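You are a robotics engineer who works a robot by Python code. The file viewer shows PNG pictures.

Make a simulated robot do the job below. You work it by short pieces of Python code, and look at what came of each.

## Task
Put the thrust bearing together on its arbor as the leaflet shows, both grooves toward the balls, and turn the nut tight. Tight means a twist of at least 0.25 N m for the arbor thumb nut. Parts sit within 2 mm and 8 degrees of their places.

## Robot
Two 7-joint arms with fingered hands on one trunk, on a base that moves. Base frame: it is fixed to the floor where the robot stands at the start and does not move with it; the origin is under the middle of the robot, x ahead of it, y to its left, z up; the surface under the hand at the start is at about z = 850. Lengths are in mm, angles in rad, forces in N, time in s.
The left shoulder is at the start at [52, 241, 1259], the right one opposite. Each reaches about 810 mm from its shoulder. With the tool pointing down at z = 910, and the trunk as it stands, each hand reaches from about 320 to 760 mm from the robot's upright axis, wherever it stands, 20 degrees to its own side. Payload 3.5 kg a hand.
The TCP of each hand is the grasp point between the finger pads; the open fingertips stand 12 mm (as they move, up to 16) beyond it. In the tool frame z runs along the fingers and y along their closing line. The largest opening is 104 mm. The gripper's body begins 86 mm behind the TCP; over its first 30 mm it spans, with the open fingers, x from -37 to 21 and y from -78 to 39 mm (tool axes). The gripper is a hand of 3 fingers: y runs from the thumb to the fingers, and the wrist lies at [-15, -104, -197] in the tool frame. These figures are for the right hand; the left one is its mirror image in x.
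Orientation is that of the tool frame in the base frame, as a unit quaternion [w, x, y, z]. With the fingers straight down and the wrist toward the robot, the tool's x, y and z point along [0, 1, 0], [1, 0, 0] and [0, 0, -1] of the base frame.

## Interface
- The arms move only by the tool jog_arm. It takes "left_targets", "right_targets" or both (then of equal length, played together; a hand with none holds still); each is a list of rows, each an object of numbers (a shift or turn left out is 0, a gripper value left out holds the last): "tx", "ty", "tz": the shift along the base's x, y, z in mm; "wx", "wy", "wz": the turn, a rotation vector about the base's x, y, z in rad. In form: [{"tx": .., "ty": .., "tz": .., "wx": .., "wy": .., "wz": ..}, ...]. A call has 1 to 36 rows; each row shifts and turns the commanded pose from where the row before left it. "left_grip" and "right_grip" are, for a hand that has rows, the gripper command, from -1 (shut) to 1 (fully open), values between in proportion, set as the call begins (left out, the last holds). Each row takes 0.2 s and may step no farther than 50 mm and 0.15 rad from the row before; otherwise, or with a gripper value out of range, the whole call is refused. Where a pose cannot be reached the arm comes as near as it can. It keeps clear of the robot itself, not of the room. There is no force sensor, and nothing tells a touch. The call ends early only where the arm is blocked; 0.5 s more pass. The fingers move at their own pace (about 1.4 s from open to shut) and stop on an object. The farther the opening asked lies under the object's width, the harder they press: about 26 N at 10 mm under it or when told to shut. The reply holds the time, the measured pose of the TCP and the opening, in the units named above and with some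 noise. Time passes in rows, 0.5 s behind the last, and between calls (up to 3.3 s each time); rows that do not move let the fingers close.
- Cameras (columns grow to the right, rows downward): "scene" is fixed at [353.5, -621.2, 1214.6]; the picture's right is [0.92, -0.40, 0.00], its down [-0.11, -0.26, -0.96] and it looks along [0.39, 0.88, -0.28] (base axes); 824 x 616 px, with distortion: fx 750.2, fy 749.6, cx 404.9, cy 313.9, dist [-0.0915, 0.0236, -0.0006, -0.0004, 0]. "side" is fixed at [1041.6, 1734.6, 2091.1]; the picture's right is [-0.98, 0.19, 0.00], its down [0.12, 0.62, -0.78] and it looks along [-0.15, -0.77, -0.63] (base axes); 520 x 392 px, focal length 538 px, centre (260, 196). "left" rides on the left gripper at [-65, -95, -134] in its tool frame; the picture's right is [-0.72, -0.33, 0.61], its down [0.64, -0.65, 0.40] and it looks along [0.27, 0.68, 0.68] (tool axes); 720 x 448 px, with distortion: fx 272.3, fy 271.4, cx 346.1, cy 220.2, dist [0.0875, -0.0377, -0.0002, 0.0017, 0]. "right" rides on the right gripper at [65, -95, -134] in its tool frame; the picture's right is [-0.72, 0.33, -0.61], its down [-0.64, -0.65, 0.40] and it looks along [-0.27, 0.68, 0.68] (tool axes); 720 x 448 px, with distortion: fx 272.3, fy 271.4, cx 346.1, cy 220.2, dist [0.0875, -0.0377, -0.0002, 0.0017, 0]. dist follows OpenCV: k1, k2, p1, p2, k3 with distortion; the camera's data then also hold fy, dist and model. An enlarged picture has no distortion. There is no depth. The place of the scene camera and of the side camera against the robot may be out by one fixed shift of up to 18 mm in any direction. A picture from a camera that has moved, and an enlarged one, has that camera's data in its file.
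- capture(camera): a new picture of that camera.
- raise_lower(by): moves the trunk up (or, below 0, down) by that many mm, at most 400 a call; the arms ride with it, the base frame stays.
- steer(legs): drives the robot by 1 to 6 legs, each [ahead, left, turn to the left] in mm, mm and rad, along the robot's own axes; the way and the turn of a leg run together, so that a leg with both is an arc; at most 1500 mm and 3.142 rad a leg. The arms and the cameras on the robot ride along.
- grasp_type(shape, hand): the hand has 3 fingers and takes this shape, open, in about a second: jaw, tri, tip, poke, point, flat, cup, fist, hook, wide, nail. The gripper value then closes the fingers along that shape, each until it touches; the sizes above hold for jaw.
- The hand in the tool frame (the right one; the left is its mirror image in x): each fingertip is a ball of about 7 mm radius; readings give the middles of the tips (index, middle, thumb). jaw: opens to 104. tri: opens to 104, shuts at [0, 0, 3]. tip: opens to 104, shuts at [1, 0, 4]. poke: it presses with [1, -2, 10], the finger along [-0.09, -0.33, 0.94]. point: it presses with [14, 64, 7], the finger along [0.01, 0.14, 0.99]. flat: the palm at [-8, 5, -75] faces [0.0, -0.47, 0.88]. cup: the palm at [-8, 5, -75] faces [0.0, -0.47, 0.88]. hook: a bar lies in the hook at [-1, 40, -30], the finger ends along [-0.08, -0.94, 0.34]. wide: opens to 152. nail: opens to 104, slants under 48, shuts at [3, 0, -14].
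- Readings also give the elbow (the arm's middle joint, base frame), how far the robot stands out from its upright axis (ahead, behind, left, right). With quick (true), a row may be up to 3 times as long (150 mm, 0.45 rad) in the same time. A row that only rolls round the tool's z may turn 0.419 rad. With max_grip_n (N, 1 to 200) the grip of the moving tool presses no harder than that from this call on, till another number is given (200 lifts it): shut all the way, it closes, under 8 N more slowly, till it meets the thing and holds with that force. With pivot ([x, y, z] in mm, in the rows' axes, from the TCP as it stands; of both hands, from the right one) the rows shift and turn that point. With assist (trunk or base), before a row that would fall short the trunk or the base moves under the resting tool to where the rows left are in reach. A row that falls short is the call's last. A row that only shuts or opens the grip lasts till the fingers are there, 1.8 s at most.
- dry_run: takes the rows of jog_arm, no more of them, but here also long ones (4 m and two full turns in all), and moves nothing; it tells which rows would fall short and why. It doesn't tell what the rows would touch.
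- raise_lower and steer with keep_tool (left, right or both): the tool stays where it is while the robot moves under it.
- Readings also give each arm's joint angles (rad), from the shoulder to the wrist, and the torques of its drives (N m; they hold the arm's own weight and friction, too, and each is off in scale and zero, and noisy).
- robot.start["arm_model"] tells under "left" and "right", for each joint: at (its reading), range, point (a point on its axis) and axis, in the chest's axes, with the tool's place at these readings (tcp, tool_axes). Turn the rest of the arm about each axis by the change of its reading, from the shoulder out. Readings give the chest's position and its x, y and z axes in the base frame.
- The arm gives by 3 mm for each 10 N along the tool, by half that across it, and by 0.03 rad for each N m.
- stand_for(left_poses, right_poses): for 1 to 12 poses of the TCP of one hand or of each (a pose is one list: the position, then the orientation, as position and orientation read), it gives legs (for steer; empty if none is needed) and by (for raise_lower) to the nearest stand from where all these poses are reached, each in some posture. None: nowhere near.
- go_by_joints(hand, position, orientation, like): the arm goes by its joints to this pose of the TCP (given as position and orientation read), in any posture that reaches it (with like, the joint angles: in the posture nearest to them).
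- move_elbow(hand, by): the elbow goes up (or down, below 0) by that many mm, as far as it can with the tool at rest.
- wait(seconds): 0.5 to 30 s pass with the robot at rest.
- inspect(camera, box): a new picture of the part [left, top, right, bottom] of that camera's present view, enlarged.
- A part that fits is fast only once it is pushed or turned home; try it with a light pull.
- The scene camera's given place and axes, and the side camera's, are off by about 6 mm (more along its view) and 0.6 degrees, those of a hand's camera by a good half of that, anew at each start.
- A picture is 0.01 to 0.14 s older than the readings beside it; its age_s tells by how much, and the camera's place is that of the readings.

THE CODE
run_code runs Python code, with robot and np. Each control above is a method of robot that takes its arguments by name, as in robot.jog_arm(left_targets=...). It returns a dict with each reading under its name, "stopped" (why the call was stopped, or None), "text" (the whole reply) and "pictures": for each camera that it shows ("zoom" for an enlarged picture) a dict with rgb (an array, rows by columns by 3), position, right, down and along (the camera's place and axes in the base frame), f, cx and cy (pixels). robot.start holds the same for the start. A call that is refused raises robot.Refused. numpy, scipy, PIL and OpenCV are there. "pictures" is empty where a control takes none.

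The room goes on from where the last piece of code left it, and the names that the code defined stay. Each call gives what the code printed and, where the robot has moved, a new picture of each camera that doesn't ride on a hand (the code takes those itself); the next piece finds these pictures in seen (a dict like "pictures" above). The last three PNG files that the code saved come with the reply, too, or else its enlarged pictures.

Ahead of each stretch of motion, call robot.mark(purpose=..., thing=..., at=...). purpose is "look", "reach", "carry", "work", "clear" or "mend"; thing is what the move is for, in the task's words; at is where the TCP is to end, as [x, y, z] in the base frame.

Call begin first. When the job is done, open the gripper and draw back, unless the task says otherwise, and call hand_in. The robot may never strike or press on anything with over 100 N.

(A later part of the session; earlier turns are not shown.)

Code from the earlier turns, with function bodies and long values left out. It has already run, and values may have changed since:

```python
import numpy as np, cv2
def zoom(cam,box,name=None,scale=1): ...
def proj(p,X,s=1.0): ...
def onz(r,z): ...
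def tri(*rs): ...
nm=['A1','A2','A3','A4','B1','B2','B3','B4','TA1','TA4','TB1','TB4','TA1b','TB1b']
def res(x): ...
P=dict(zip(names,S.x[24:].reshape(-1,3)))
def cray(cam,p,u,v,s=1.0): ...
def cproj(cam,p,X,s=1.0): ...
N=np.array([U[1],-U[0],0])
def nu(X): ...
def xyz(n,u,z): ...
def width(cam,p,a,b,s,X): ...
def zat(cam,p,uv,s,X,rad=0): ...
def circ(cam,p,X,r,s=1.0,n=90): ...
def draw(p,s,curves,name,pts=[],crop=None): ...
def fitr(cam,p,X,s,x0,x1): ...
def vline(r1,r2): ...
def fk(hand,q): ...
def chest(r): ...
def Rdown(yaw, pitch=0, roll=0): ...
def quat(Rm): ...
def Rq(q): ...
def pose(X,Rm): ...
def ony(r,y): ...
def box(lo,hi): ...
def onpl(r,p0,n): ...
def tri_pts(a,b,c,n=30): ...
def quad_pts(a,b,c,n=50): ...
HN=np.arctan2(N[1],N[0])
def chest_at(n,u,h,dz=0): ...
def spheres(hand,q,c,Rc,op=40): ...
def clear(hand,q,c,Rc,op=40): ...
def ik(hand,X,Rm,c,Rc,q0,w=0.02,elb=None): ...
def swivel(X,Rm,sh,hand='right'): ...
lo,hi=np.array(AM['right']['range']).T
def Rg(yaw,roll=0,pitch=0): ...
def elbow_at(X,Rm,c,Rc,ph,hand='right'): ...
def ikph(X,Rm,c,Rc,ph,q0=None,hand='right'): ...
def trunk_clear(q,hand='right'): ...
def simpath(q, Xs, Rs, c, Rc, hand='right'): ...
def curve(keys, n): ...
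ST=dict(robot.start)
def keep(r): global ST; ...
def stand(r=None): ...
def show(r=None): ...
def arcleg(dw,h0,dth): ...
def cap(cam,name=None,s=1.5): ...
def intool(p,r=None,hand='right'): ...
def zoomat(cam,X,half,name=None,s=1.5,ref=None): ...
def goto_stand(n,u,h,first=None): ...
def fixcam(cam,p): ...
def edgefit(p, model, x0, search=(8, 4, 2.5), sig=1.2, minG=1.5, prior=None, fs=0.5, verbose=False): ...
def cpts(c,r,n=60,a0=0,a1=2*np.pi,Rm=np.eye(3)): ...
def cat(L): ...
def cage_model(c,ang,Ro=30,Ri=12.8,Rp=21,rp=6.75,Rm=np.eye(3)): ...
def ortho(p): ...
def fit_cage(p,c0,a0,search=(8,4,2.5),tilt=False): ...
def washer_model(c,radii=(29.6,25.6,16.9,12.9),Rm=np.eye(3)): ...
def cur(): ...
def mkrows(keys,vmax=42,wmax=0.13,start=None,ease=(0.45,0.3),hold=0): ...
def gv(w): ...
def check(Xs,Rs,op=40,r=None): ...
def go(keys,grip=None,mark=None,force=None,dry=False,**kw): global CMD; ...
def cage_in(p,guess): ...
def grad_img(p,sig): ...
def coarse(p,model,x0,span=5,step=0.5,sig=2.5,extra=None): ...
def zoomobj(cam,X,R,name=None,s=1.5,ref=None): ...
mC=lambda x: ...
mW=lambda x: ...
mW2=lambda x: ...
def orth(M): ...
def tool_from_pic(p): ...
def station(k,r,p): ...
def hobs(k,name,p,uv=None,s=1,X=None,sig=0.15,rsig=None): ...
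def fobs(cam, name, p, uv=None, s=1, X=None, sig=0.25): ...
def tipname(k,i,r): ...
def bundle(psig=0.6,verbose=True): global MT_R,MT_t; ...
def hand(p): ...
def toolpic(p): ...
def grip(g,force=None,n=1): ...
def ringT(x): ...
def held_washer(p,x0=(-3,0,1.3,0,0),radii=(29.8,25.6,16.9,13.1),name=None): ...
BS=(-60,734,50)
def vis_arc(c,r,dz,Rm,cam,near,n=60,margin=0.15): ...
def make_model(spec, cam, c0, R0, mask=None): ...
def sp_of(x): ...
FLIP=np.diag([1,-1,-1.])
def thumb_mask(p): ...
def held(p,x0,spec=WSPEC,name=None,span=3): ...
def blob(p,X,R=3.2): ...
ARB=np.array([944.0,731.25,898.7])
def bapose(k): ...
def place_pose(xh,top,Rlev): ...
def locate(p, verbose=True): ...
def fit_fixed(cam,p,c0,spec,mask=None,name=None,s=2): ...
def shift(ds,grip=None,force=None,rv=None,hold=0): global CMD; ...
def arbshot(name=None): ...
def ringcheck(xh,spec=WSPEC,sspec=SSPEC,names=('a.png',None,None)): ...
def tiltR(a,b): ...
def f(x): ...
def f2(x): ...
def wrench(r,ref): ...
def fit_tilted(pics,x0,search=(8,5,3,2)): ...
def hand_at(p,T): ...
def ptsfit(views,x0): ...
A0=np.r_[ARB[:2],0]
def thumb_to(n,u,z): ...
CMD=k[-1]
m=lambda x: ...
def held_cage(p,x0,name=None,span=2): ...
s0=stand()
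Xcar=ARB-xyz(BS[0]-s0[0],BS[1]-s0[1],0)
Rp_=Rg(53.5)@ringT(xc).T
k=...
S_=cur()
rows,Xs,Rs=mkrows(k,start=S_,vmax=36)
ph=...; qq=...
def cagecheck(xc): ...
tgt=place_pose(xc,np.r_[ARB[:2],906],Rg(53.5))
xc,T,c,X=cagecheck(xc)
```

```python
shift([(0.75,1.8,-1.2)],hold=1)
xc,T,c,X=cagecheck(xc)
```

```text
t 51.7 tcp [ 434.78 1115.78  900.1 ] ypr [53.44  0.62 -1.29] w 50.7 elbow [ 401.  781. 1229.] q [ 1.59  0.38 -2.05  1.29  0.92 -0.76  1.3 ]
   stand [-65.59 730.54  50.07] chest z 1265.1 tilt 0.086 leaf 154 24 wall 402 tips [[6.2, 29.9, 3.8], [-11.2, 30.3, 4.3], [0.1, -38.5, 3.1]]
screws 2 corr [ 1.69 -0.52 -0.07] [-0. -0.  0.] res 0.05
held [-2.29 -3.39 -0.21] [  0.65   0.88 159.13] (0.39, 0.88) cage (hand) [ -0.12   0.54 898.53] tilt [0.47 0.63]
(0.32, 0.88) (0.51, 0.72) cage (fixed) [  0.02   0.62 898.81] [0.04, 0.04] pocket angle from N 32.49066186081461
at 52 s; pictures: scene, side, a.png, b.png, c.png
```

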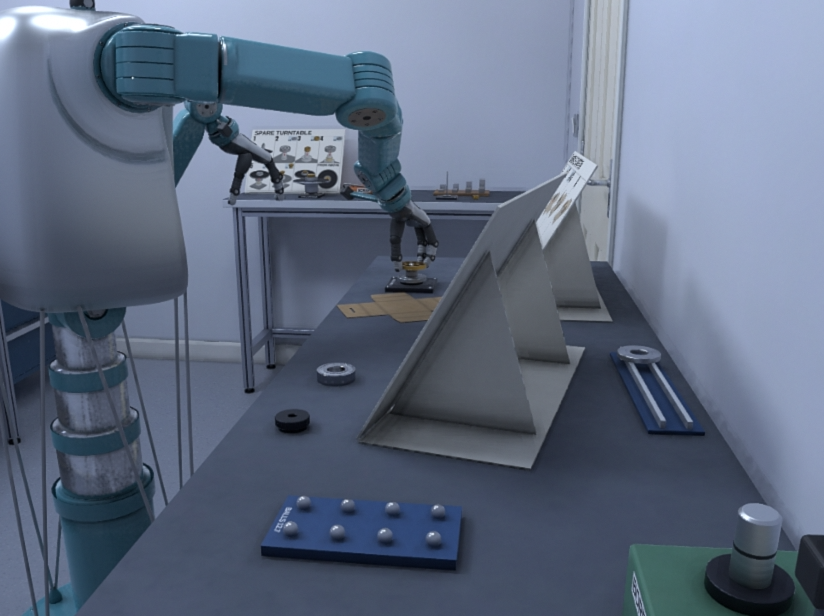

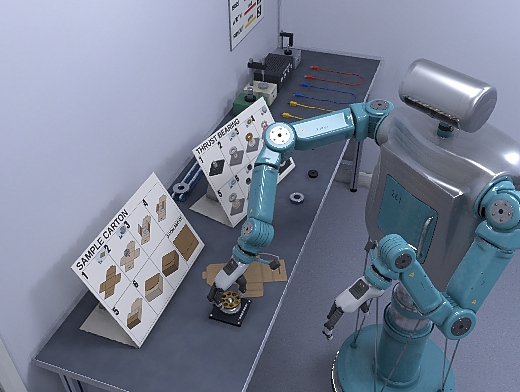

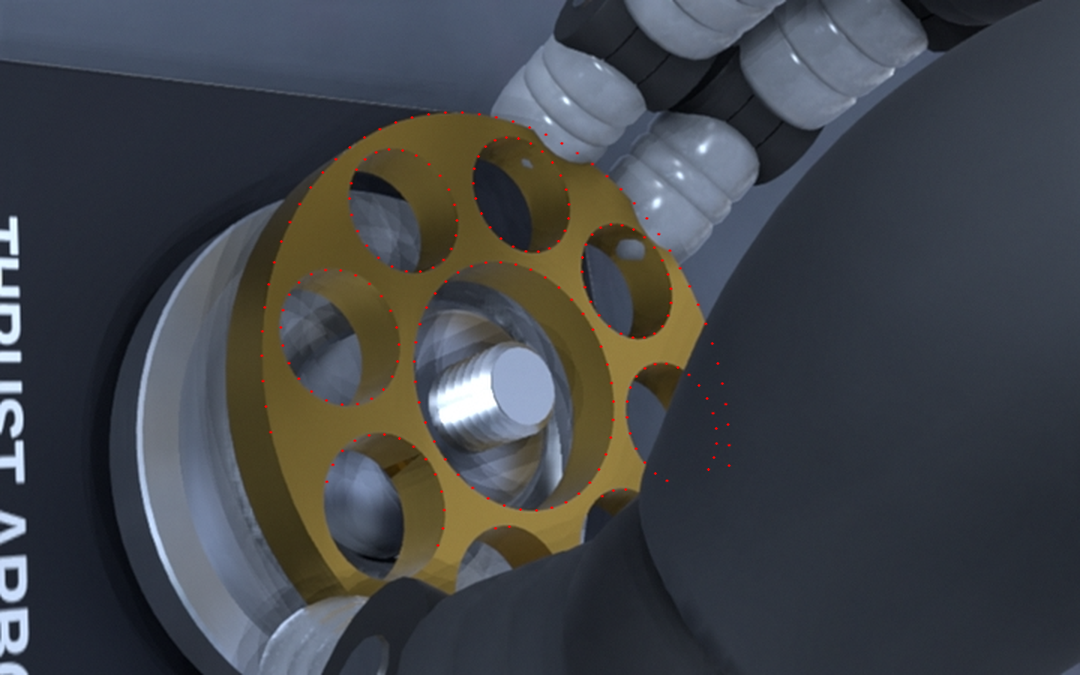

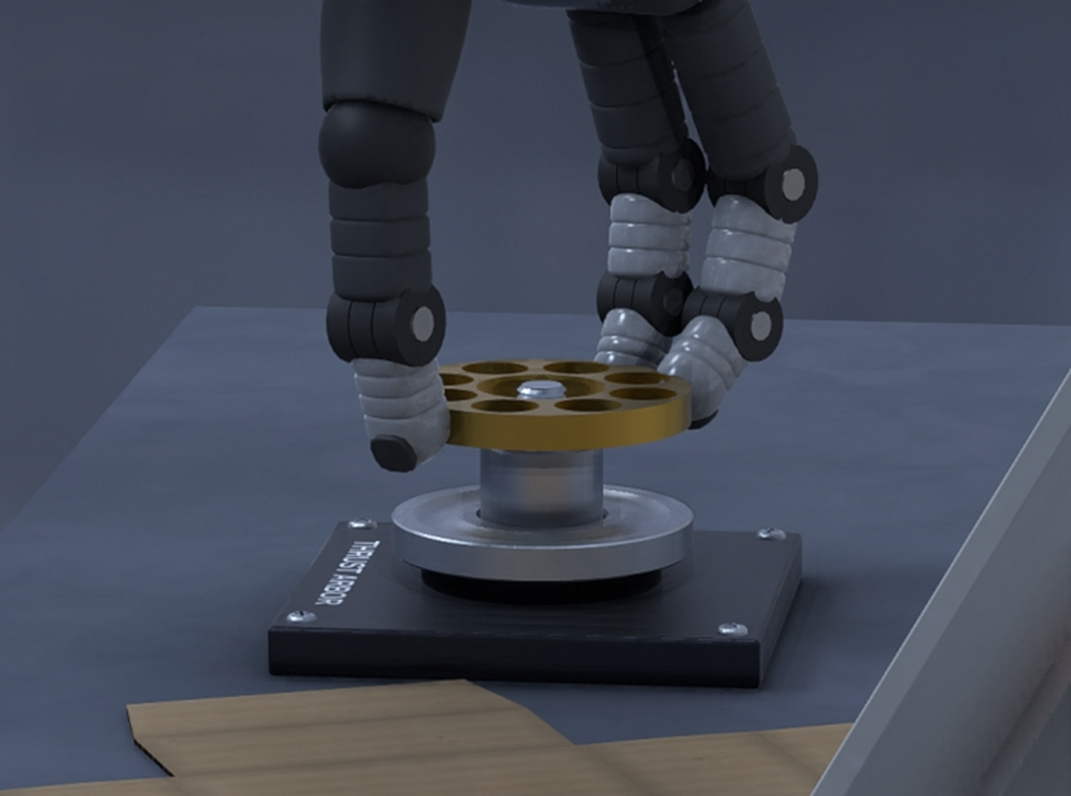

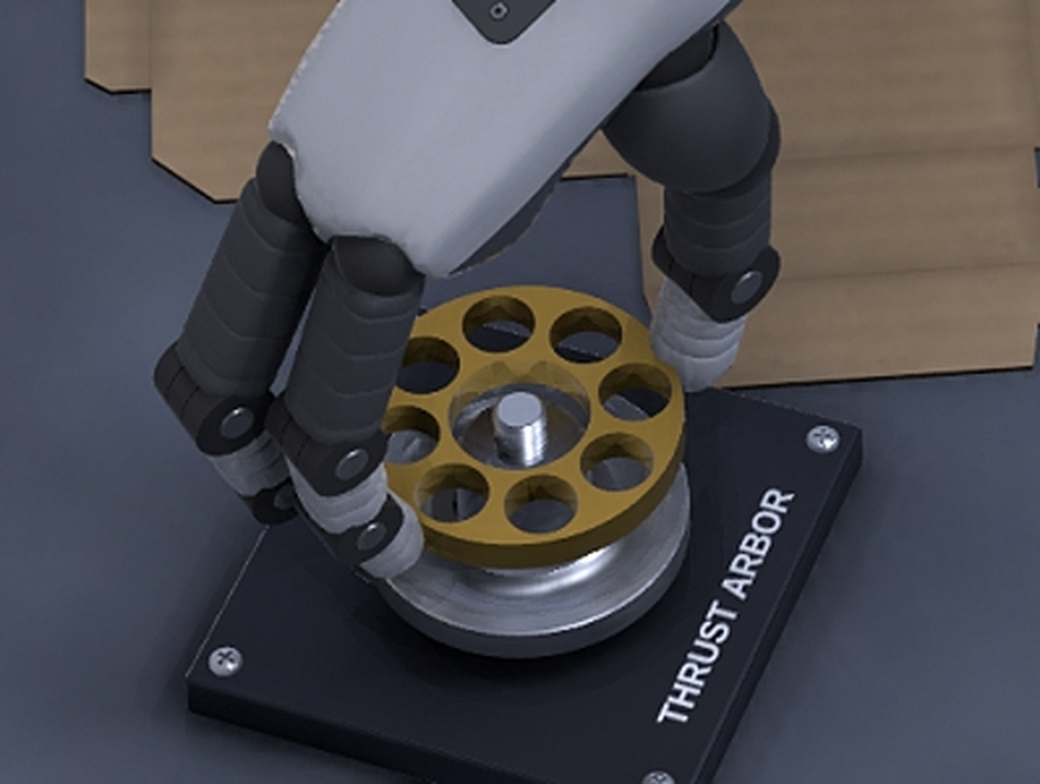

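```python
shift([(0,-0.3,-2),(0,-0.1,-2.5),(0,0,-3),(0,0,-4),(0,0,-3),(0,0,-1.7)])
xc,T,c,X=cagecheck(xc)
```

```text
t 53.4 tcp [ 434.93 1115.52  883.5 ] ypr [53.44  0.62 -1.29] w 50.8 elbow [ 403.  782. 1220.] q [ 1.55  0.37 -2.05  1.26  0.89 -0.74  1.31]
   stand [-65.59 730.54  50.07] chest z 1265.1 tilt 0.086 leaf 148 24 wall 403 tips [[6.2, 29.9, 3.8], [-11.2, 30.3, 4.3], [0.1, -38.5, 3.1]]
screws 3 corr [ 1.3  -1.4  -0.13] [0.   0.01 0.06] res 50.31
held [-2.37 -3.34 -0.29] [  0.62   0.61 159.28] (0.42, 0.78) cage (hand) [ -0.72  -0.16 882.31] tilt [0.32 0.88]
(0.43, 0.8) (0.54, 0.65) cage (fixed) [ -0.76   0.03 882.94] [0.09, 0.09] pocket angle from N 32.792652436195716
at 53 s; pictures: scene, side, a.png, b.png, c.png
```

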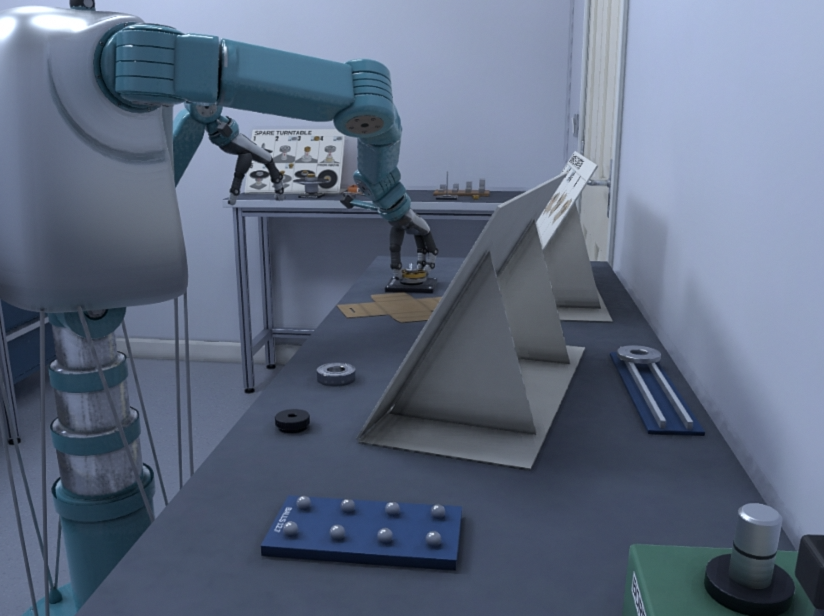

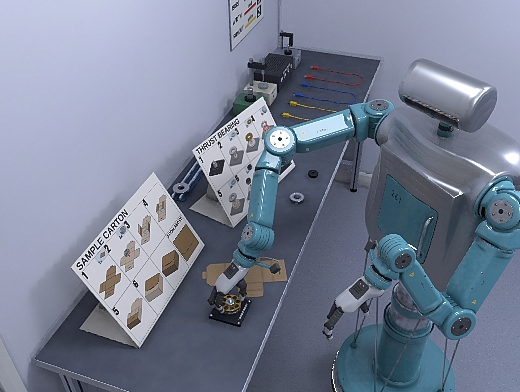

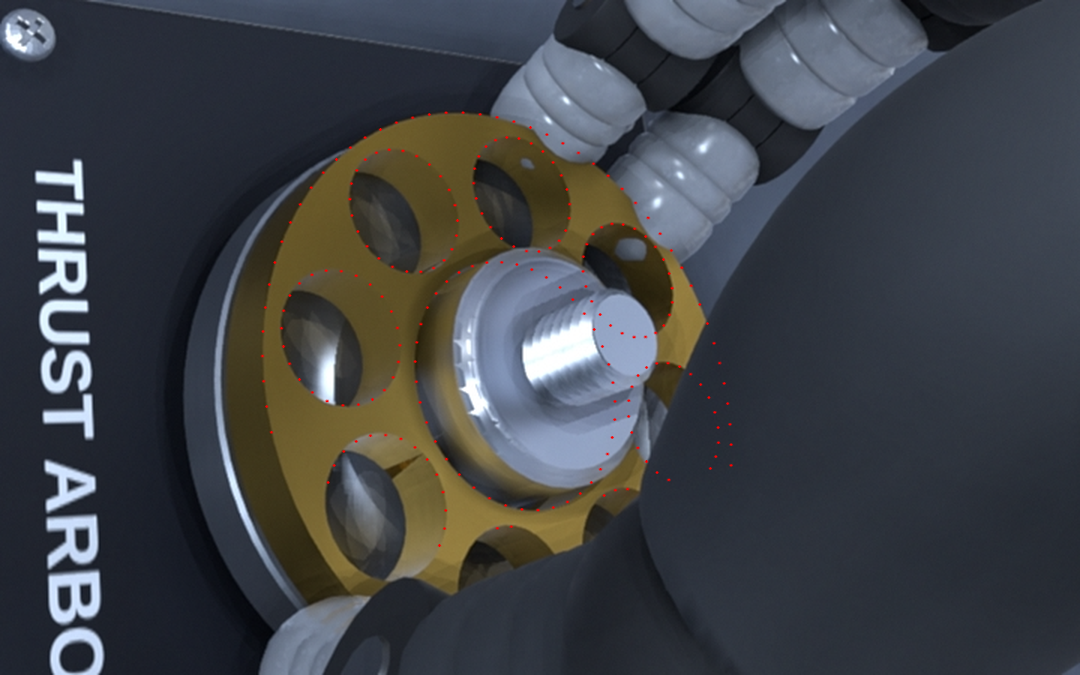

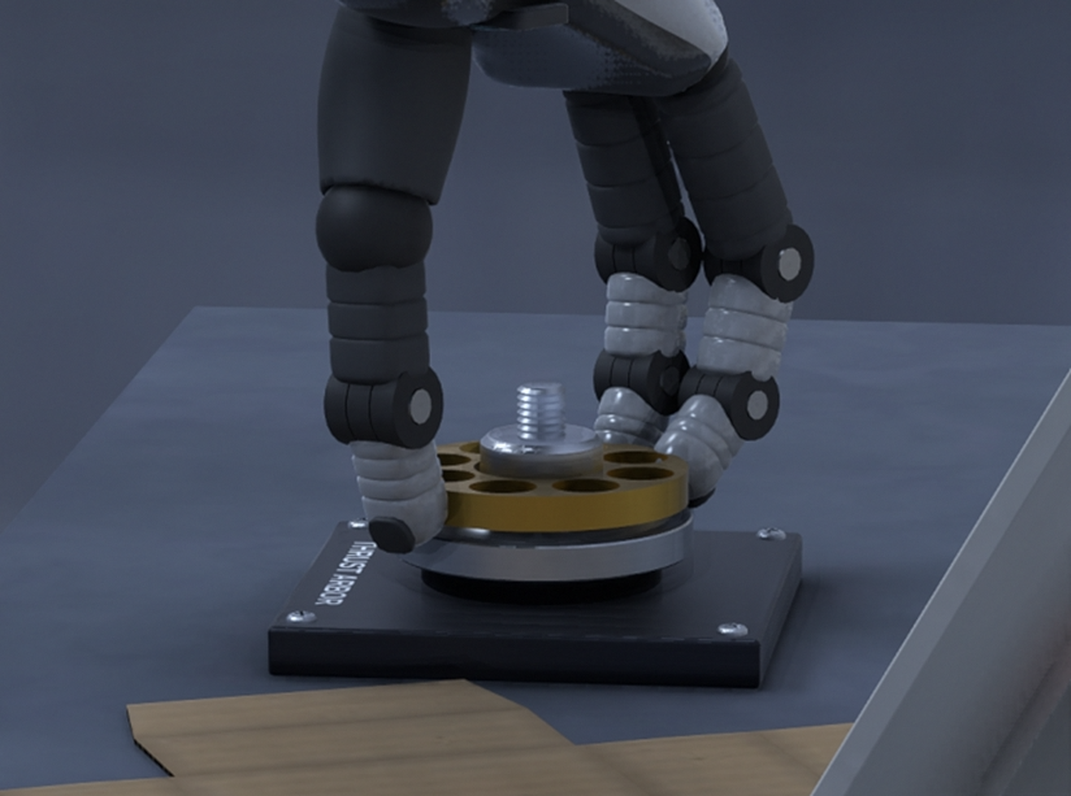

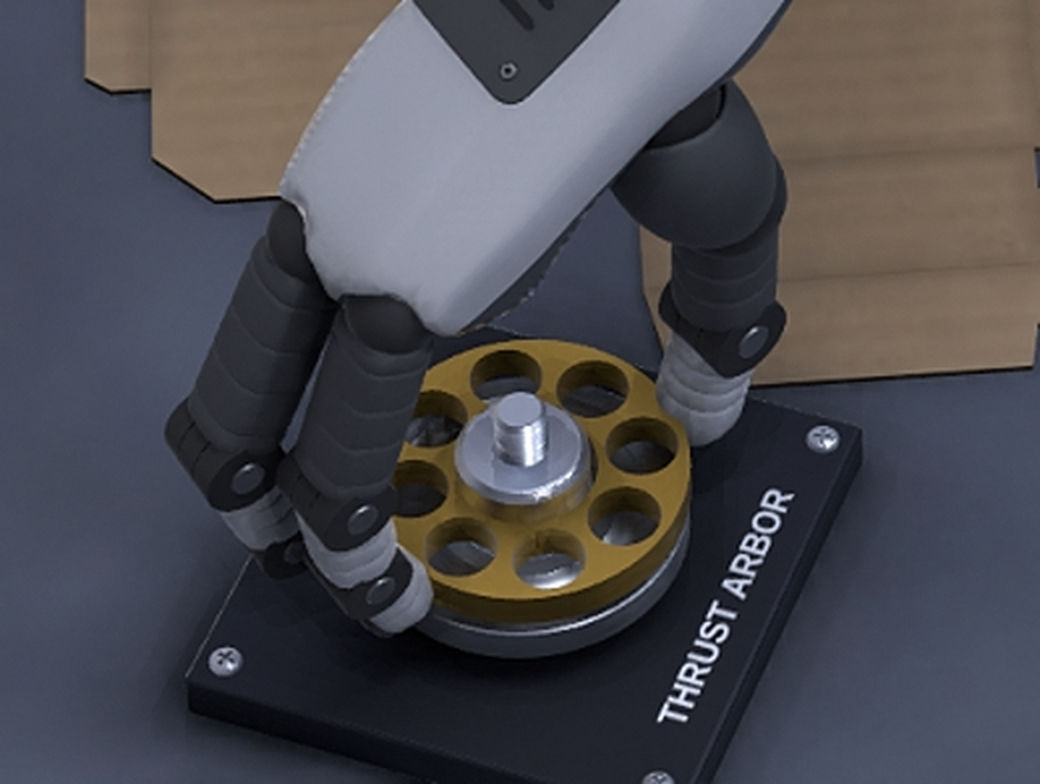

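```python
robot.mark(purpose='clear',thing='ball cage',at=[float(v) for v in CMD[0]+[0,0,-1.5]])
shift([(0.2,0,-1.5)],grip=gv(76),hold=3)
pa=arbshot('a.png');T=locate(pa)
def cage_now(z=880.1,ang=None,name=None):
    sd=zoom('side',[200,273,260,323]);p=fixcam('side',sd)
    m=lambda x:mC([x[0],x[1],z,x[2]])
    x0=np.r_[ARB[:2],CANG if ang is None else ang]
    y,q_,E=edgefit(p,m,x0,minG=1,search=(5,3,2))
    if name: draw(p,2,[proj(p,m(y)[0],2)],name)
    return y,q_
CANG=HN+np.radians(32.6)
y,q_=cage_now(name='b.png');print(y[:2]-ARB[:2],np.degrees(y[2]-HN),q_)
sc=zoom('scene',[375,240,455,300],'c.png',1.2)
BALL={n:P[n].copy() for n in nm[:8]}
def swing(Xa,Ra,Xb,Rb,ya,yb):
    # arbor -> tray via points
    return [(xyz(440,1060,945),Rg(0.8*ya+0.2*55)),(xyz(470,850,945),Rg(0.4*ya+0.6*55)),(xyz(485,640,935),Rg(50)),(xyz(450,420,935),Rg(0.45*50+0.55*yb))]
k=[(T[0]+[0,0,30],T[1])]+swing(0,0,0,0,53,5)+[(BALL['A1']+[0,0,60],Rg(5))]
rows,Xs,Rs=mkrows(k,start=T)
c_,Rc_=chest(ST)
for X,o in zip(Xs,simpath(np.array(ST['right_joint angles']),Xs,Rs,c_,Rc_)): print(nu(X).round(),o[0],np.round(o[1:4]),o[5].round())
print(len(rows),robot.dry_run(right_targets=rows)['text'])
```

```text
t 54.5 tcp [ 434.92 1116.32  880.7 ] ypr [53.5   0.86 -1.19] w 76.6 elbow [ 403.  782. 1218.] q [ 1.54  0.37 -2.05  1.25  0.89 -0.74  1.31]
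   stand [-65.59 730.54  50.07] chest z 1265.1 tilt 0.086 leaf 147 24 wall 402 tips [[5.8, 46.3, 4.1], [-11.3, 45.7, 3.1], [-0.2, -47.2, 3.3]]
screws 2 corr [ 1.1  -1.66 -0.05] [ 0. -0. -0.] res 0.11
[-0.84 -0.14] 32.63148388594564 (0.24, 0.82)
[ 437. 1115.  880.] [ 1.54  0.37 -2.05  1.24  0.89 -0.73  1.31] [  0. 144.  24.] [ 400.  782. 1216.]
[ 437. 1115.  901.] [ 1.58  0.39 -2.04  1.29  0.92 -0.77  1.29] [  0. 153.  24.] [ 404.  778. 1229.]
[ 437. 1104.  927.] [ 1.64  0.45 -2.03  1.4   0.93 -0.8   1.29] [  0. 164.  24.] [ 415.  763. 1247.]
[ 440. 1060.  945.] [ 1.7   0.61 -2.04  1.62  0.88 -0.84  1.34] [  0. 170.  24.] [ 435.  718. 1262.]
[ 445. 1020.  945.] [ 1.72  0.74 -2.06  1.76  0.82 -0.85  1.37] [  0. 166.  24.] [ 446.  681. 1265.]
[451. 979. 945.] [ 1.74  0.88 -2.09  1.89  0.76 -0.85  1.36] [  0. 161.  24.] [ 452.  640. 1266.]
[458. 935. 945.] [ 1.76  1.02 -2.12  1.99  0.72 -0.83  1.33] [  0. 155.  24.] [ 453.  595. 1266.]
[465. 892. 945.] [ 1.78  1.18 -2.15  2.08  0.69 -0.81  1.26] [  0. 149.  24.] [ 446.  549. 1264.]
[470. 849. 945.] [ 1.8   1.34 -2.18  2.15  0.68 -0.78  1.16] [  0. 134.  24.] [ 431.  502. 1260.]
[475. 807. 944.] [ 1.81  1.5  -2.19  2.2   0.69 -0.75  1.04] [  0. 104.  24.] [ 409.  458. 1253.]
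[479. 764. 941.] [ 1.79  1.67 -2.18  2.22  0.73 -0.71  0.89] [ 0. 83. 24.] [ 379.  418. 1246.]
[483. 721. 938.] [ 1.74  1.82 -2.14  2.23  0.8  -0.66  0.72] [ 0. 69. 24.] [ 346.  386. 1244.]
[485. 679. 936.] [ 1.66  1.95 -2.08  2.22  0.9  -0.58  0.55] [ 0. 57. 24.] [ 314.  362. 1249.]
[485. 637. 935.] [ 1.57  2.06 -2.03  2.2   1.02 -0.5   0.38] [ 0. 48. 24.] [ 285.  345. 1261.]
[481. 595. 935.] [ 1.52  2.18 -2.02  2.2   1.06 -0.45  0.33] [ 0. 40. 24.] [ 254.  331. 1272.]
[474. 553. 935.] [ 1.46  2.28 -2.02  2.19  1.12 -0.38  0.28] [ 0. 35. 24.] [ 225.  323. 1286.]
[465. 511. 935.] [ 1.37  2.36 -2.02  2.16  1.2  -0.28  0.21] [ 0. 32. 24.] [ 203.  321. 1306.]
[456. 469. 935.] [ 1.22  2.39 -2.04  2.11  1.31 -0.11  0.17] [ 0. 28. 24.] [ 200.  327. 1338.]
[451. 427. 935.] [ 1.01  2.36 -2.06  2.04  1.27  0.13  0.32] [ 0. 22. 24.] [ 220.  342. 1372.]
[448. 384. 935.] [ 0.91  2.33 -2.11  1.94  1.22  0.28  0.46] [ 0. 15. 24.] [ 234.  350. 1383.]
[446. 342. 933.] [ 0.86  2.3  -2.18  1.83  1.18  0.4   0.58] [ 0. 10. 24.] [ 244.  354. 1383.]
[445. 299. 931.] [ 0.85  2.25 -2.27  1.69  1.16  0.5   0.7 ] [ 0. 42. 24.] [ 254.  354. 1375.]
[446. 257. 928.] [ 0.88  2.19 -2.37  1.53  1.15  0.59  0.82] [ 0. 85. 24.] [ 264.  353. 1361.]
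[447. 229. 926.] [ 0.91  2.15 -2.46  1.42  1.14  0.65  0.91] [  0. 113.  24.] [ 270.  351. 1348.]
[448. 216. 925.] [ 0.94  2.13 -2.5   1.36  1.14  0.67  0.95] [  0. 127.  24.] [ 273.  350. 1342.]
24 every row is in reach
right fingertips at the last pose, as now bent (base frame): [[539.0, -56.0, 922.0], [531.0, -71.0, 922.0], [453.0, -22.0, 923.0]]
at 55 s; pictures: scene, side, a.png, b.png, c.png
```

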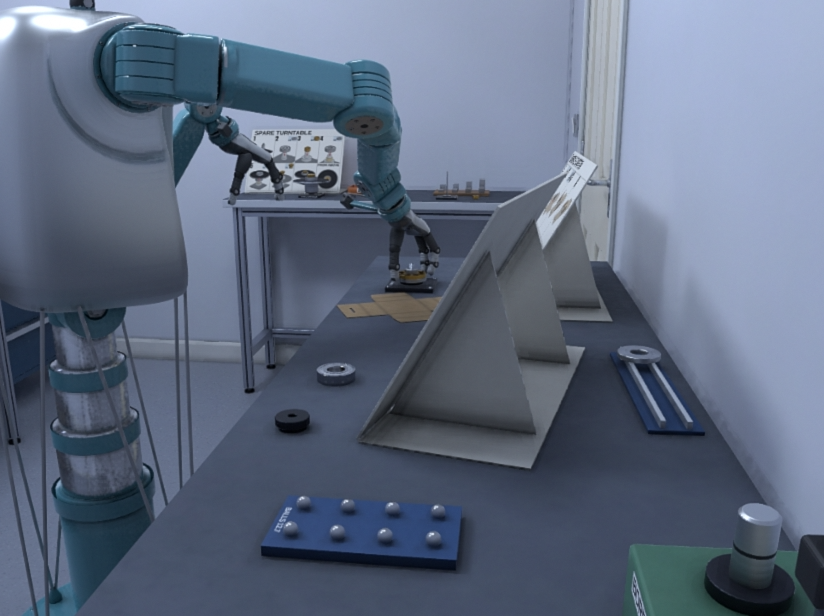

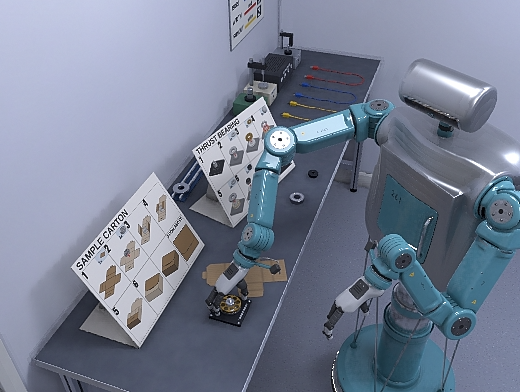

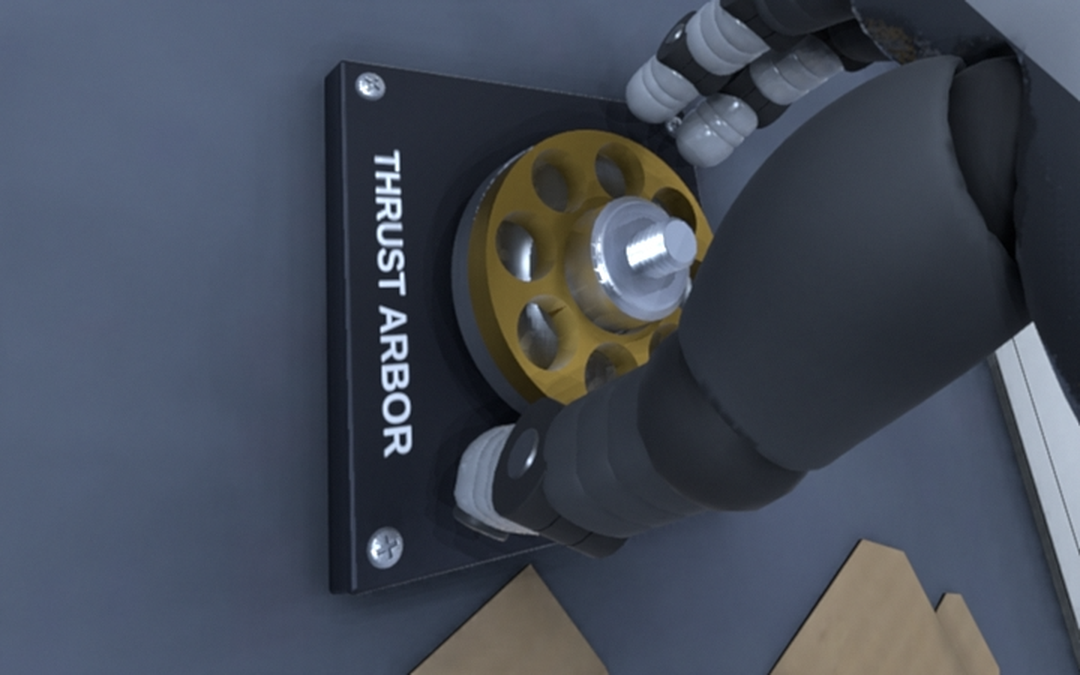

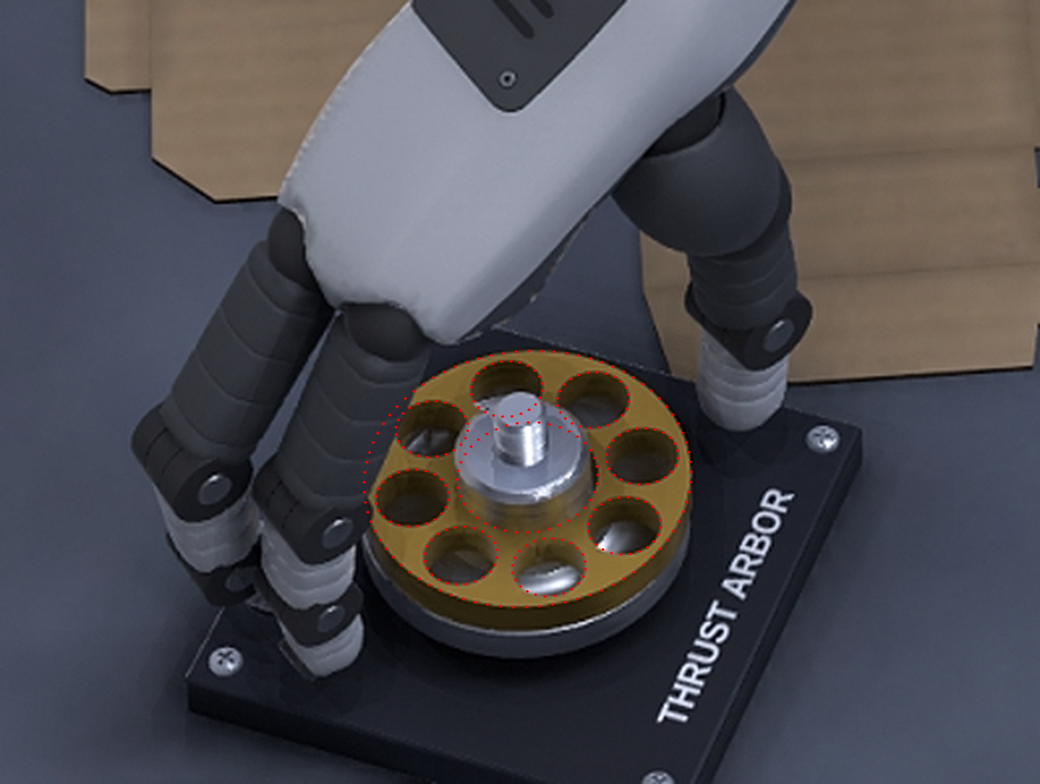

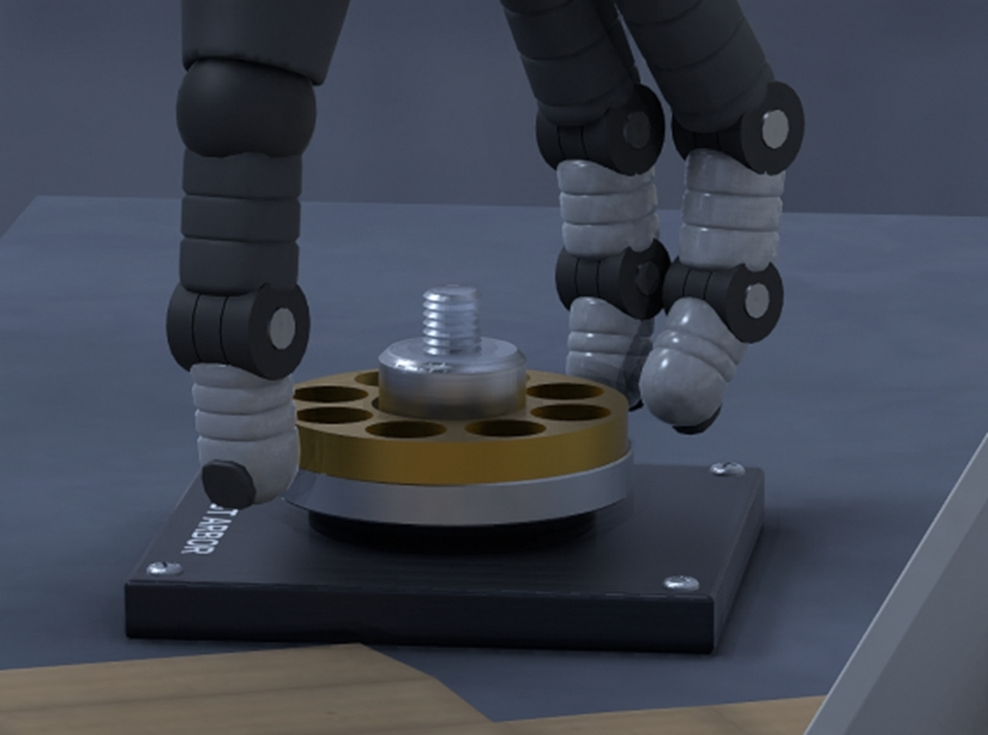

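```python
def swing(ya,yb,mid=35):
    return [(xyz(440,1060,940),Rg(0.85*ya+0.15*mid)),(xyz(462,850,935),Rg(0.4*ya+0.6*mid)),(xyz(465,640,925),Rg(mid)),(xyz(425,420,925),Rg(0.4*mid+0.6*yb)),]
qn=np.array(ST['right_joint angles'])
for ph in (40,60,80):
  for mid in (20,45):
    q,e,d=ikph(T[0]+[0,0,30],T[1],c_,Rc_,ph,q0=qn)
    k=swing(53,-15,mid)+[(xyz(450,280,925),Rg(-15)),(BALL['B3']+[0,0,30],Rg(-15))]
    rows,Xs,Rs=mkrows(k,start=(T[0]+[0,0,30],T[1]));o=simpath(q,Xs,Rs,c_,Rc_);Qs=np.array([a[0] for a in o])
    print(ph,mid,'start elbow',o[0][5].round(),'err',round(max(a[1] for a in o),1),'leaf',round(min(a[2] for a in o)),'maxstep',np.abs(np.diff(Qs,axis=0)).max().round(2),'trunk',round(min(trunk_clear(a) for a in Qs)))
    print('   min',Qs.min(0),'max',Qs.max(0),'end',Qs[-1],o[-1][5].round(),'mid elbow',o[len(o)//2][5].round())
```

```text
40 20 start elbow [ 340.  750. 1070.] err 0.0 leaf 21 maxstep 0.28 trunk 48
   min [-1.15  0.21 -0.74  0.99  0.32 -1.52 -0.34] max [ 0.87  0.98  1.29  2.41  1.39 -0.79  0.98] end [-0.95  0.69  1.29  0.99  1.39 -0.79 -0.34] [ 197.  340. 1147.] mid elbow [ 198.  356. 1115.]
40 45 start elbow [ 340.  750. 1070.] err 0.0 leaf 20 maxstep 0.32 trunk 48
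   min [-1.15  0.22 -0.74  0.99  0.32 -1.42 -0.34] max [ 0.87  1.11  1.3   2.3   1.37 -0.8   0.73] end [-0.93  0.69  1.3   0.99  1.37 -0.81 -0.34] [ 197.  341. 1144.] mid elbow [ 200.  345. 1138.]
60 20 start elbow [ 377.  745. 1108.] err 0.0 leaf 21 maxstep 0.26 trunk 58
   min [ 0.45  0.39 -2.33  0.99 -0.67 -1.38  0.78] max [ 1.67  2.39 -0.9   2.41  0.52  0.37  2.74] end [ 1.67  2.24 -2.33  0.99 -0.67  0.37  2.51] [ 232.  325. 1241.] mid elbow [ 355.  408. 1345.]
60 45 start elbow [ 377.  745. 1108.] err 0.0 leaf 20 maxstep 0.26 trunk 58
   min [ 0.54  0.39 -2.48  0.99 -0.18 -1.28  0.78] max [ 1.5   2.51 -0.94  2.3   0.62  0.32  2.06] end [ 1.5   2.13 -2.48  0.99  0.04  0.32  2.06] [ 259.  333. 1263.] mid elbow [ 327.  383. 1341.]
80 20 start elbow [ 400.  749. 1156.] err 0.0 leaf 21 maxstep 0.26 trunk 62
   min [ 0.94  0.45 -2.45  0.99 -0.16 -1.25  0.98] max [ 1.53  2.48 -1.41  2.41  0.69  0.32  2.14] end [ 1.53  2.15 -2.45  0.99 -0.07  0.32  2.14] [ 254.  331. 1260.] mid elbow [ 331.  379. 1316.]
80 45 start elbow [ 400.  749. 1156.] err 0.0 leaf 20 maxstep 0.26 trunk 62
   min [ 1.    0.45 -2.56  0.99  0.17 -1.13  0.98] max [ 1.4   2.55 -1.42  2.3   0.7   0.34  1.79] end [ 1.4   2.06 -2.56  0.99  0.47  0.34  1.79] [ 276.  340. 1272.] mid elbow [ 309.  364. 1319.]
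at 55 s; pictures: none, as the robot has not moved
```

```python
def stand_from_sh(n,u,h): a=np.radians(h);return n-240.5*np.sin(a)-52*np.cos(a),u+240.5*np.cos(a)-52*np.sin(a),a
for sn,su,h in [(150,620,35),(150,620,20),(120,600,20),(120,620,35),(150,620,5)]:
  s_=stand_from_sh(sn,su,h);c1,Rc1=chest_at(*s_)
  for ph in (35,55,75):
    X0=np.r_[ARB[:2],915];q,e,d=ikph(X0,Rg(53),c1,Rc1,ph)
    k=swing(53,-15,30)+[(xyz(450,280,925),Rg(-15)),(BALL['B3']+[0,0,30],Rg(-15))]
    rows,Xs,Rs=mkrows(k,start=(X0,Rg(53)));o=simpath(q,Xs,Rs,c1,Rc1);Qs=np.array([a[0] for a in o])
    print((sn,su,h),np.round(s_[:2]),ph,'err',round(max(a[1] for a in o),1),'maxstep',np.abs(np.diff(Qs,axis=0)).max().round(2),'trunk',round(min(trunk_clear(a) for a in Qs)),'lim',np.minimum(Qs-lo,hi-Qs).min(0),'j2max',Qs[:,1].max().round(2),'j6',Qs[:,5].max().round(2),'mid elbow',o[len(o)//2][5].round())
```

```text
(150, 620, 35) [-31. 787.] 35 err 0.0 maxstep 0.29 trunk 30 lim [0.06 0.47 1.37 0.14 1.48 0.48 2.27] j2max 1.0 j6 -0.82 mid elbow [ 184.  359. 1108.]
(150, 620, 35) [-31. 787.] 55 err 0.0 maxstep 0.26 trunk 40 lim [1.55 0.29 0.23 0.14 2.33 0.61 0.81] j2max 2.27 j6 0.34 mid elbow [ 309.  368. 1314.]
(150, 620, 35) [-31. 787.] 75 err 0.0 maxstep 0.26 trunk 44 lim [1.71 0.25 0.28 0.14 2.2  0.75 1.17] j2max 2.31 j6 0.36 mid elbow [ 290.  353. 1289.]
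(150, 620, 20) [ 19. 828.] 35 err 0.0 maxstep 0.45 trunk 4 lim [1.05 0.29 0.88 0.14 2.26 0.47 0.73] j2max 2.09 j6 0.34 mid elbow [ 279.  346. 1273.]
(150, 620, 20) [ 19. 828.] 55 err 0.0 maxstep 0.26 trunk 16 lim [1.6  0.37 0.83 0.14 2.32 0.6  0.93] j2max 2.1 j6 0.34 mid elbow [ 267.  341. 1256.]
(150, 620, 20) [ 19. 828.] 75 err 0.0 maxstep 0.27 trunk 21 lim [1.28 0.41 0.74 0.14 2.2  0.75 1.03] j2max 2.12 j6 0.34 mid elbow [ 263.  339. 1250.]
(120, 600, 20) [-11. 808.] 35 err 0.0 maxstep 0.35 trunk -3 lim [0.25 0.22 1.59 0.2  1.51 0.52 2.34] j2max 1.21 j6 -0.79 mid elbow [ 213.  335. 1145.]
(120, 600, 20) [-11. 808.] 55 err 0.0 maxstep 0.29 trunk 8 lim [0.92 0.3  0.98 0.2  2.24 0.65 0.75] j2max 2.02 j6 0.31 mid elbow [ 256.  331. 1226.]
(120, 600, 20) [-11. 808.] 75 err 0.0 maxstep 0.48 trunk 12 lim [0.48 0.33 0.82 0.2  2.03 0.81 1.09] j2max 2.04 j6 0.32 mid elbow [ 260.  332. 1234.]
(120, 620, 35) [-61. 787.] 35 err 0.0 maxstep 0.28 trunk 31 lim [0.2  0.47 1.37 0.23 1.56 0.53 2.37] j2max 0.99 j6 -0.86 mid elbow [ 175.  369. 1099.]
(120, 620, 35) [-61. 787.] 55 err 0.0 maxstep 0.28 trunk 40 lim [1.63 0.36 0.17 0.23 2.26 0.67 0.94] j2max 2.21 j6 0.42 mid elbow [ 285.  370. 1306.]
(120, 620, 35) [-61. 787.] 75 err 0.0 maxstep 0.28 trunk 44 lim [1.71 0.33 0.39 0.23 2.15 0.82 1.18] j2max 2.24 j6 0.45 mid elbow [ 270.  358. 1283.]
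(150, 620, 5) [ 77. 855.] 35 err 0.0 maxstep 0.43 trunk -25 lim [0.05 0.11 1.31 0.14 2.2  0.46 1.18] j2max 1.95 j6 0.36 mid elbow [ 211.  339. 1163.]
(150, 620, 5) [ 77. 855.] 55 err 0.0 maxstep 0.91 trunk -10 lim [1.58 0.16 1.11 0.14 0.7  0.59 1.76] j2max 1.93 j6 -0.15 mid elbow [ 234.  334. 1203.]
(150, 620, 5) [ 77. 855.] 75 err 0.0 maxstep 0.44 trunk -8 lim [1.68 0.17 0.81 0.14 0.6  0.74 1.85] j2max 1.93 j6 -0.3 mid elbow [ 245.  335. 1222.]
at 55 s; pictures: none, as the robot has not moved
```

```python
def swing(ya,yb,mid=45):
    return [(xyz(440,1060,940),Rg(0.85*ya+0.15*mid)),(xyz(462,850,935),Rg(0.4*ya+0.6*mid)),(xyz(465,640,925),Rg(mid)),(xyz(420,420,925),Rg(0.5*mid+0.5*yb))]
k=[(T[0]+[0,0,32],T[1])]+swing(53,5)+[(xyz(432,290,925),Rg(12)),(BALL['A1']+[0,0,55],Rg(5))]
go(k,start=T,dry=True)
go(k,start=T,mark=('reach','ball 1',BALL['A1']))
print(ST['text'])
rb=cap('right','a.png')
```

```text
model: ik err 0.0 leaf [(144, 24), (153, 24), (163, 24), (167, 24), (163, 24), (159, 24), (153, 24), (148, 24), (138, 24), (109, 24), (89, 24), (77, 24), (67, 24), (60, 24), (54, 24), (51, 24), (50, 24), (50, 24), (47, 24), (40, 24), (30, 24), (27, 24), (53, 24), (90, 24), (115, 24), (127, 24)] wall 364 end q [ 1.12  2.24 -2.45  1.35  0.82  0.53  1.1 ] elbow [ 236.  334. 1333.]
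25 every row is in reach
right fingertips at the last pose, as now bent (base frame): [[538.0, -56.0, 917.0], [531.0, -72.0, 917.0], [453.0, -22.0, 918.0]]
t 60.0 tcp [450.11 216.48 916.9 ] ypr [ 4.87  0.26 -0.  ] w 75.5 elbow [ 242.  337. 1334.] q [ 1.11  2.23 -2.47  1.35  0.86  0.54  1.08]
   stand [-65.59 730.54  50.07] chest z 1266.3 tilt 0.085 leaf 126 24 wall 371 tips [[5.8, 46.3, 4.1], [-11.3, 45.7, 3.1], [-0.1, -46.0, 2.8]]
t: 60.0
left_position: [683.6, 962.7, 1019.1]
left_orientation: [-0.001, 0.58, 0.815, 0.001]
left_grip_width: 103.6
left_shape: jaw
left_fingertips: [[-5.7, 57.5, 3.7], [11.2, 58.6, 3.9], [0.3, -59.6, 1.9]]
left_joint angles: [0.476, 0.106, -0.309, 2.26, 0.024, -1.986, 0.335]
left_joint torques: [9.33, -0.96, 0.87, 2.44, -0.17, 0.51, -0.05]
left_elbow: [410.7, 976.0, 997.9]
right_position: [497.5, -44.2, 916.9]
right_orientation: [-0.001, 0.848, 0.531, -0.002]
right_grip_width: 75.5
right_shape: jaw
right_fingertips: [[5.8, 46.3, 4.1], [-11.3, 45.7, 3.1], [-0.1, -46.0, 2.8]]
right_joint angles: [1.112, 2.225, -2.466, 1.347, 0.862, 0.539, 1.08]
right_joint torques: [-5.56, 6.29, 2.76, -2.28, 0.45, 0.47, 0.0]
right_elbow: [380.8, 165.8, 1333.5]
right joints allow a turn about the tool's z of: [3.316, -0.873]
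trunk travel left (down, up): [-359.0, 395.0]
robot x, y, heading: [317.3, 661.3, 0.337]
stands out: [520.0, 240.0, 324.0, 791.0]
chest position: [346.9, 673.0, 1266.3]
chest axes: [[0.9412, 0.327, -0.0844], [-0.3282, 0.9446, 0.0], [0.0797, 0.0277, 0.9964]]
at 60 s; pictures: scene, side, a.png
```

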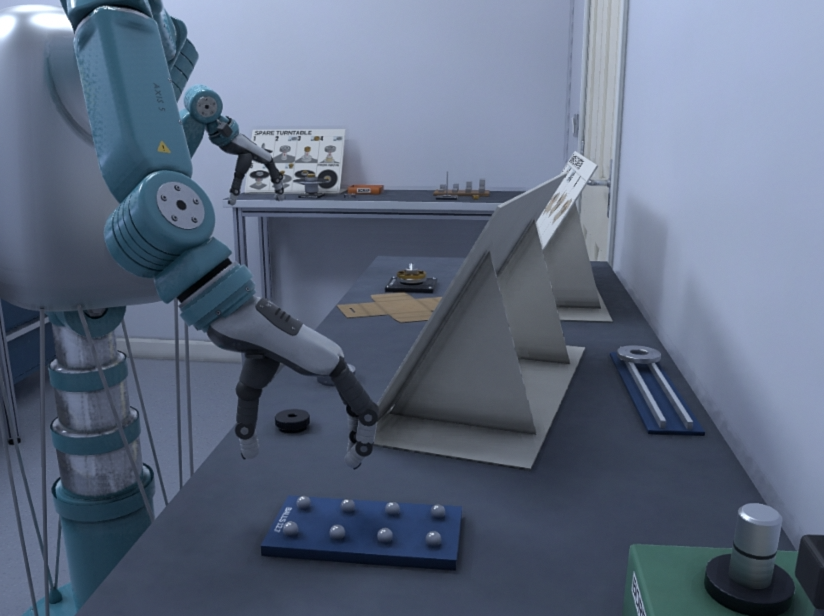

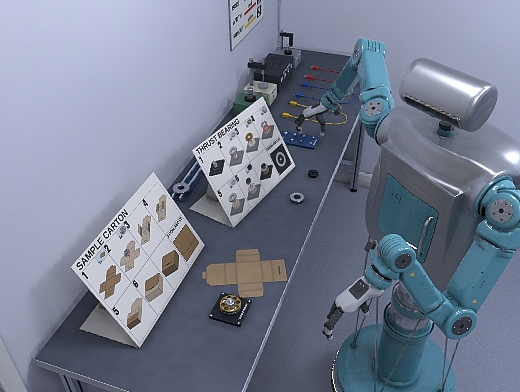

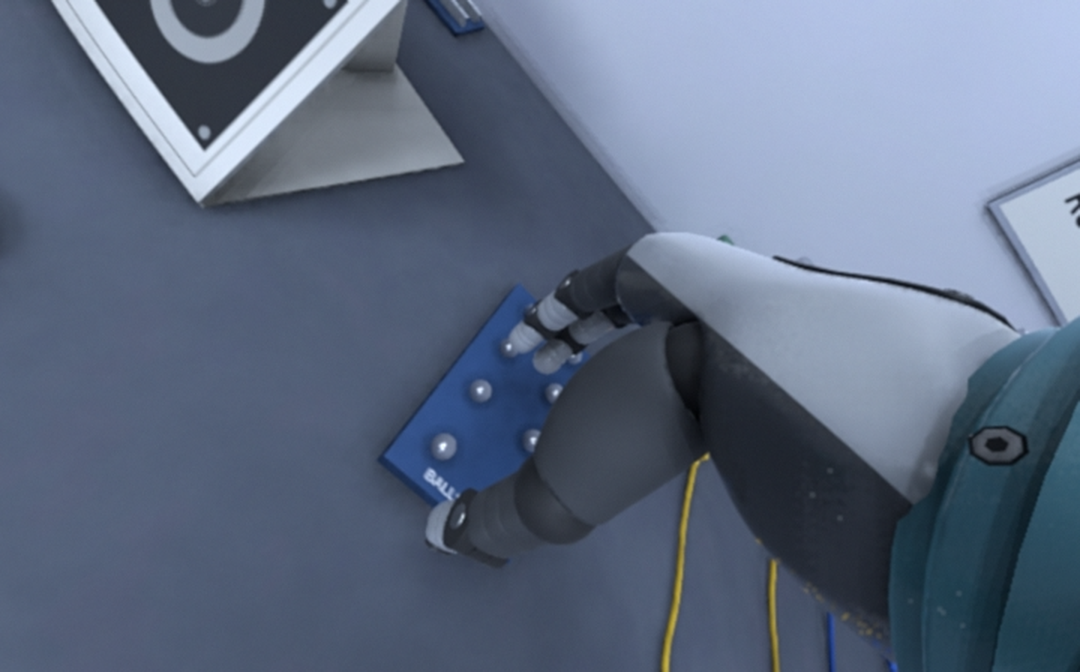

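```python
def sph_pts(p,c,r,n=48):
    v=np.array(c)-p['position'];d=np.linalg.norm(v);v/=d;a=np.cross(v,[0.3,0.2,1]);a/=np.linalg.norm(a);b=np.cross(v,a)
    return cpts(np.array(c)-v*r*r/d,r*np.sqrt(1-r*r/d/d),n,Rm=np.stack([a,b,v],1))
def fit_ball(p,c0,r=6.35,span=3,fixdepth=True,sel=None):
    d=np.array(c0)-p['position'];d/=np.linalg.norm(d)
    m=lambda x:tuple(a if sel is None else a[sel] for a in sph_pts(p,x,r))
    x0=coarse(p,m,np.array(c0,float),span=span,step=0.4,sig=2) if span else np.array(c0,float)
    pxmm=p['f']/np.linalg.norm(x0-p['position'])
    x,qq,E=edgefit(p,m,x0,search=(max(3,0.6*pxmm),3,2),minG=0.8,prior=(lambda y:[(y-x0)@d*(5 if fixdepth else 0.3)]))
    return x,qq
def bray(p,x): d=x-p['position'];return p['position'],d/np.linalg.norm(d)
pz=zoomobj('right',BALL['A1']+20*N,42,ref=rb);h=hand(pz);Xp,Rp=tool_from_pic(pz)
rs=[]
for n in ('A1','A2'):
    x,qq=fit_ball(h,BALL[n],span=4,fixdepth=False);print(n,x-BALL[n],qq);rs.append((n,bray(h,x)))
def pose_from_rays(rs,Xp,sp=2.0):
    # shift of the camera that puts the known points on their rays
    A=np.eye(3)/sp**2;b=np.zeros(3)
    for Xk,(o,d) in rs:
        M=(np.eye(3)-np.outer(d,d))/0.15**2;A+=M;b+=M@(Xk-o)
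    return Xp+np.linalg.solve(A,b)
T=(pose_from_rays([(BALL[n],r_) for n,r_ in rs],Xp),Rp);print(T[0],Xp,CMD[0])
r=keep(robot.grasp_type(shape='tip',hand='right'));show()
sc=zoom('scene',[200,330,440,510],'a.png',1.2)
```

```text
A1 [  1.1   -5.19 -12.61] (0.48, 0.73)
A2 [-2.39  0.61 -0.33] (0.38, 0.73)
[498.82 -42.97 917.36] [496.28 -41.79 917.45] [495.55 -43.73 920.26]
t 60.9 tcp [450.18 216.75 917.  ] ypr [ 4.87  0.31 -0.16] w 92.1 elbow [ 240.  335. 1331.] q [ 1.11  2.23 -2.46  1.35  0.86  0.53  1.07]
   stand [-65.59 730.54  50.07] chest z 1266.3 tilt 0.085 leaf 127 24 wall 371 tips [[0.0, 58.3, 1.7], [-8.5, -4.9, -41.9], [-0.2, -60.3, 1.7]]
at 61 s; pictures: scene, side, a.png
```

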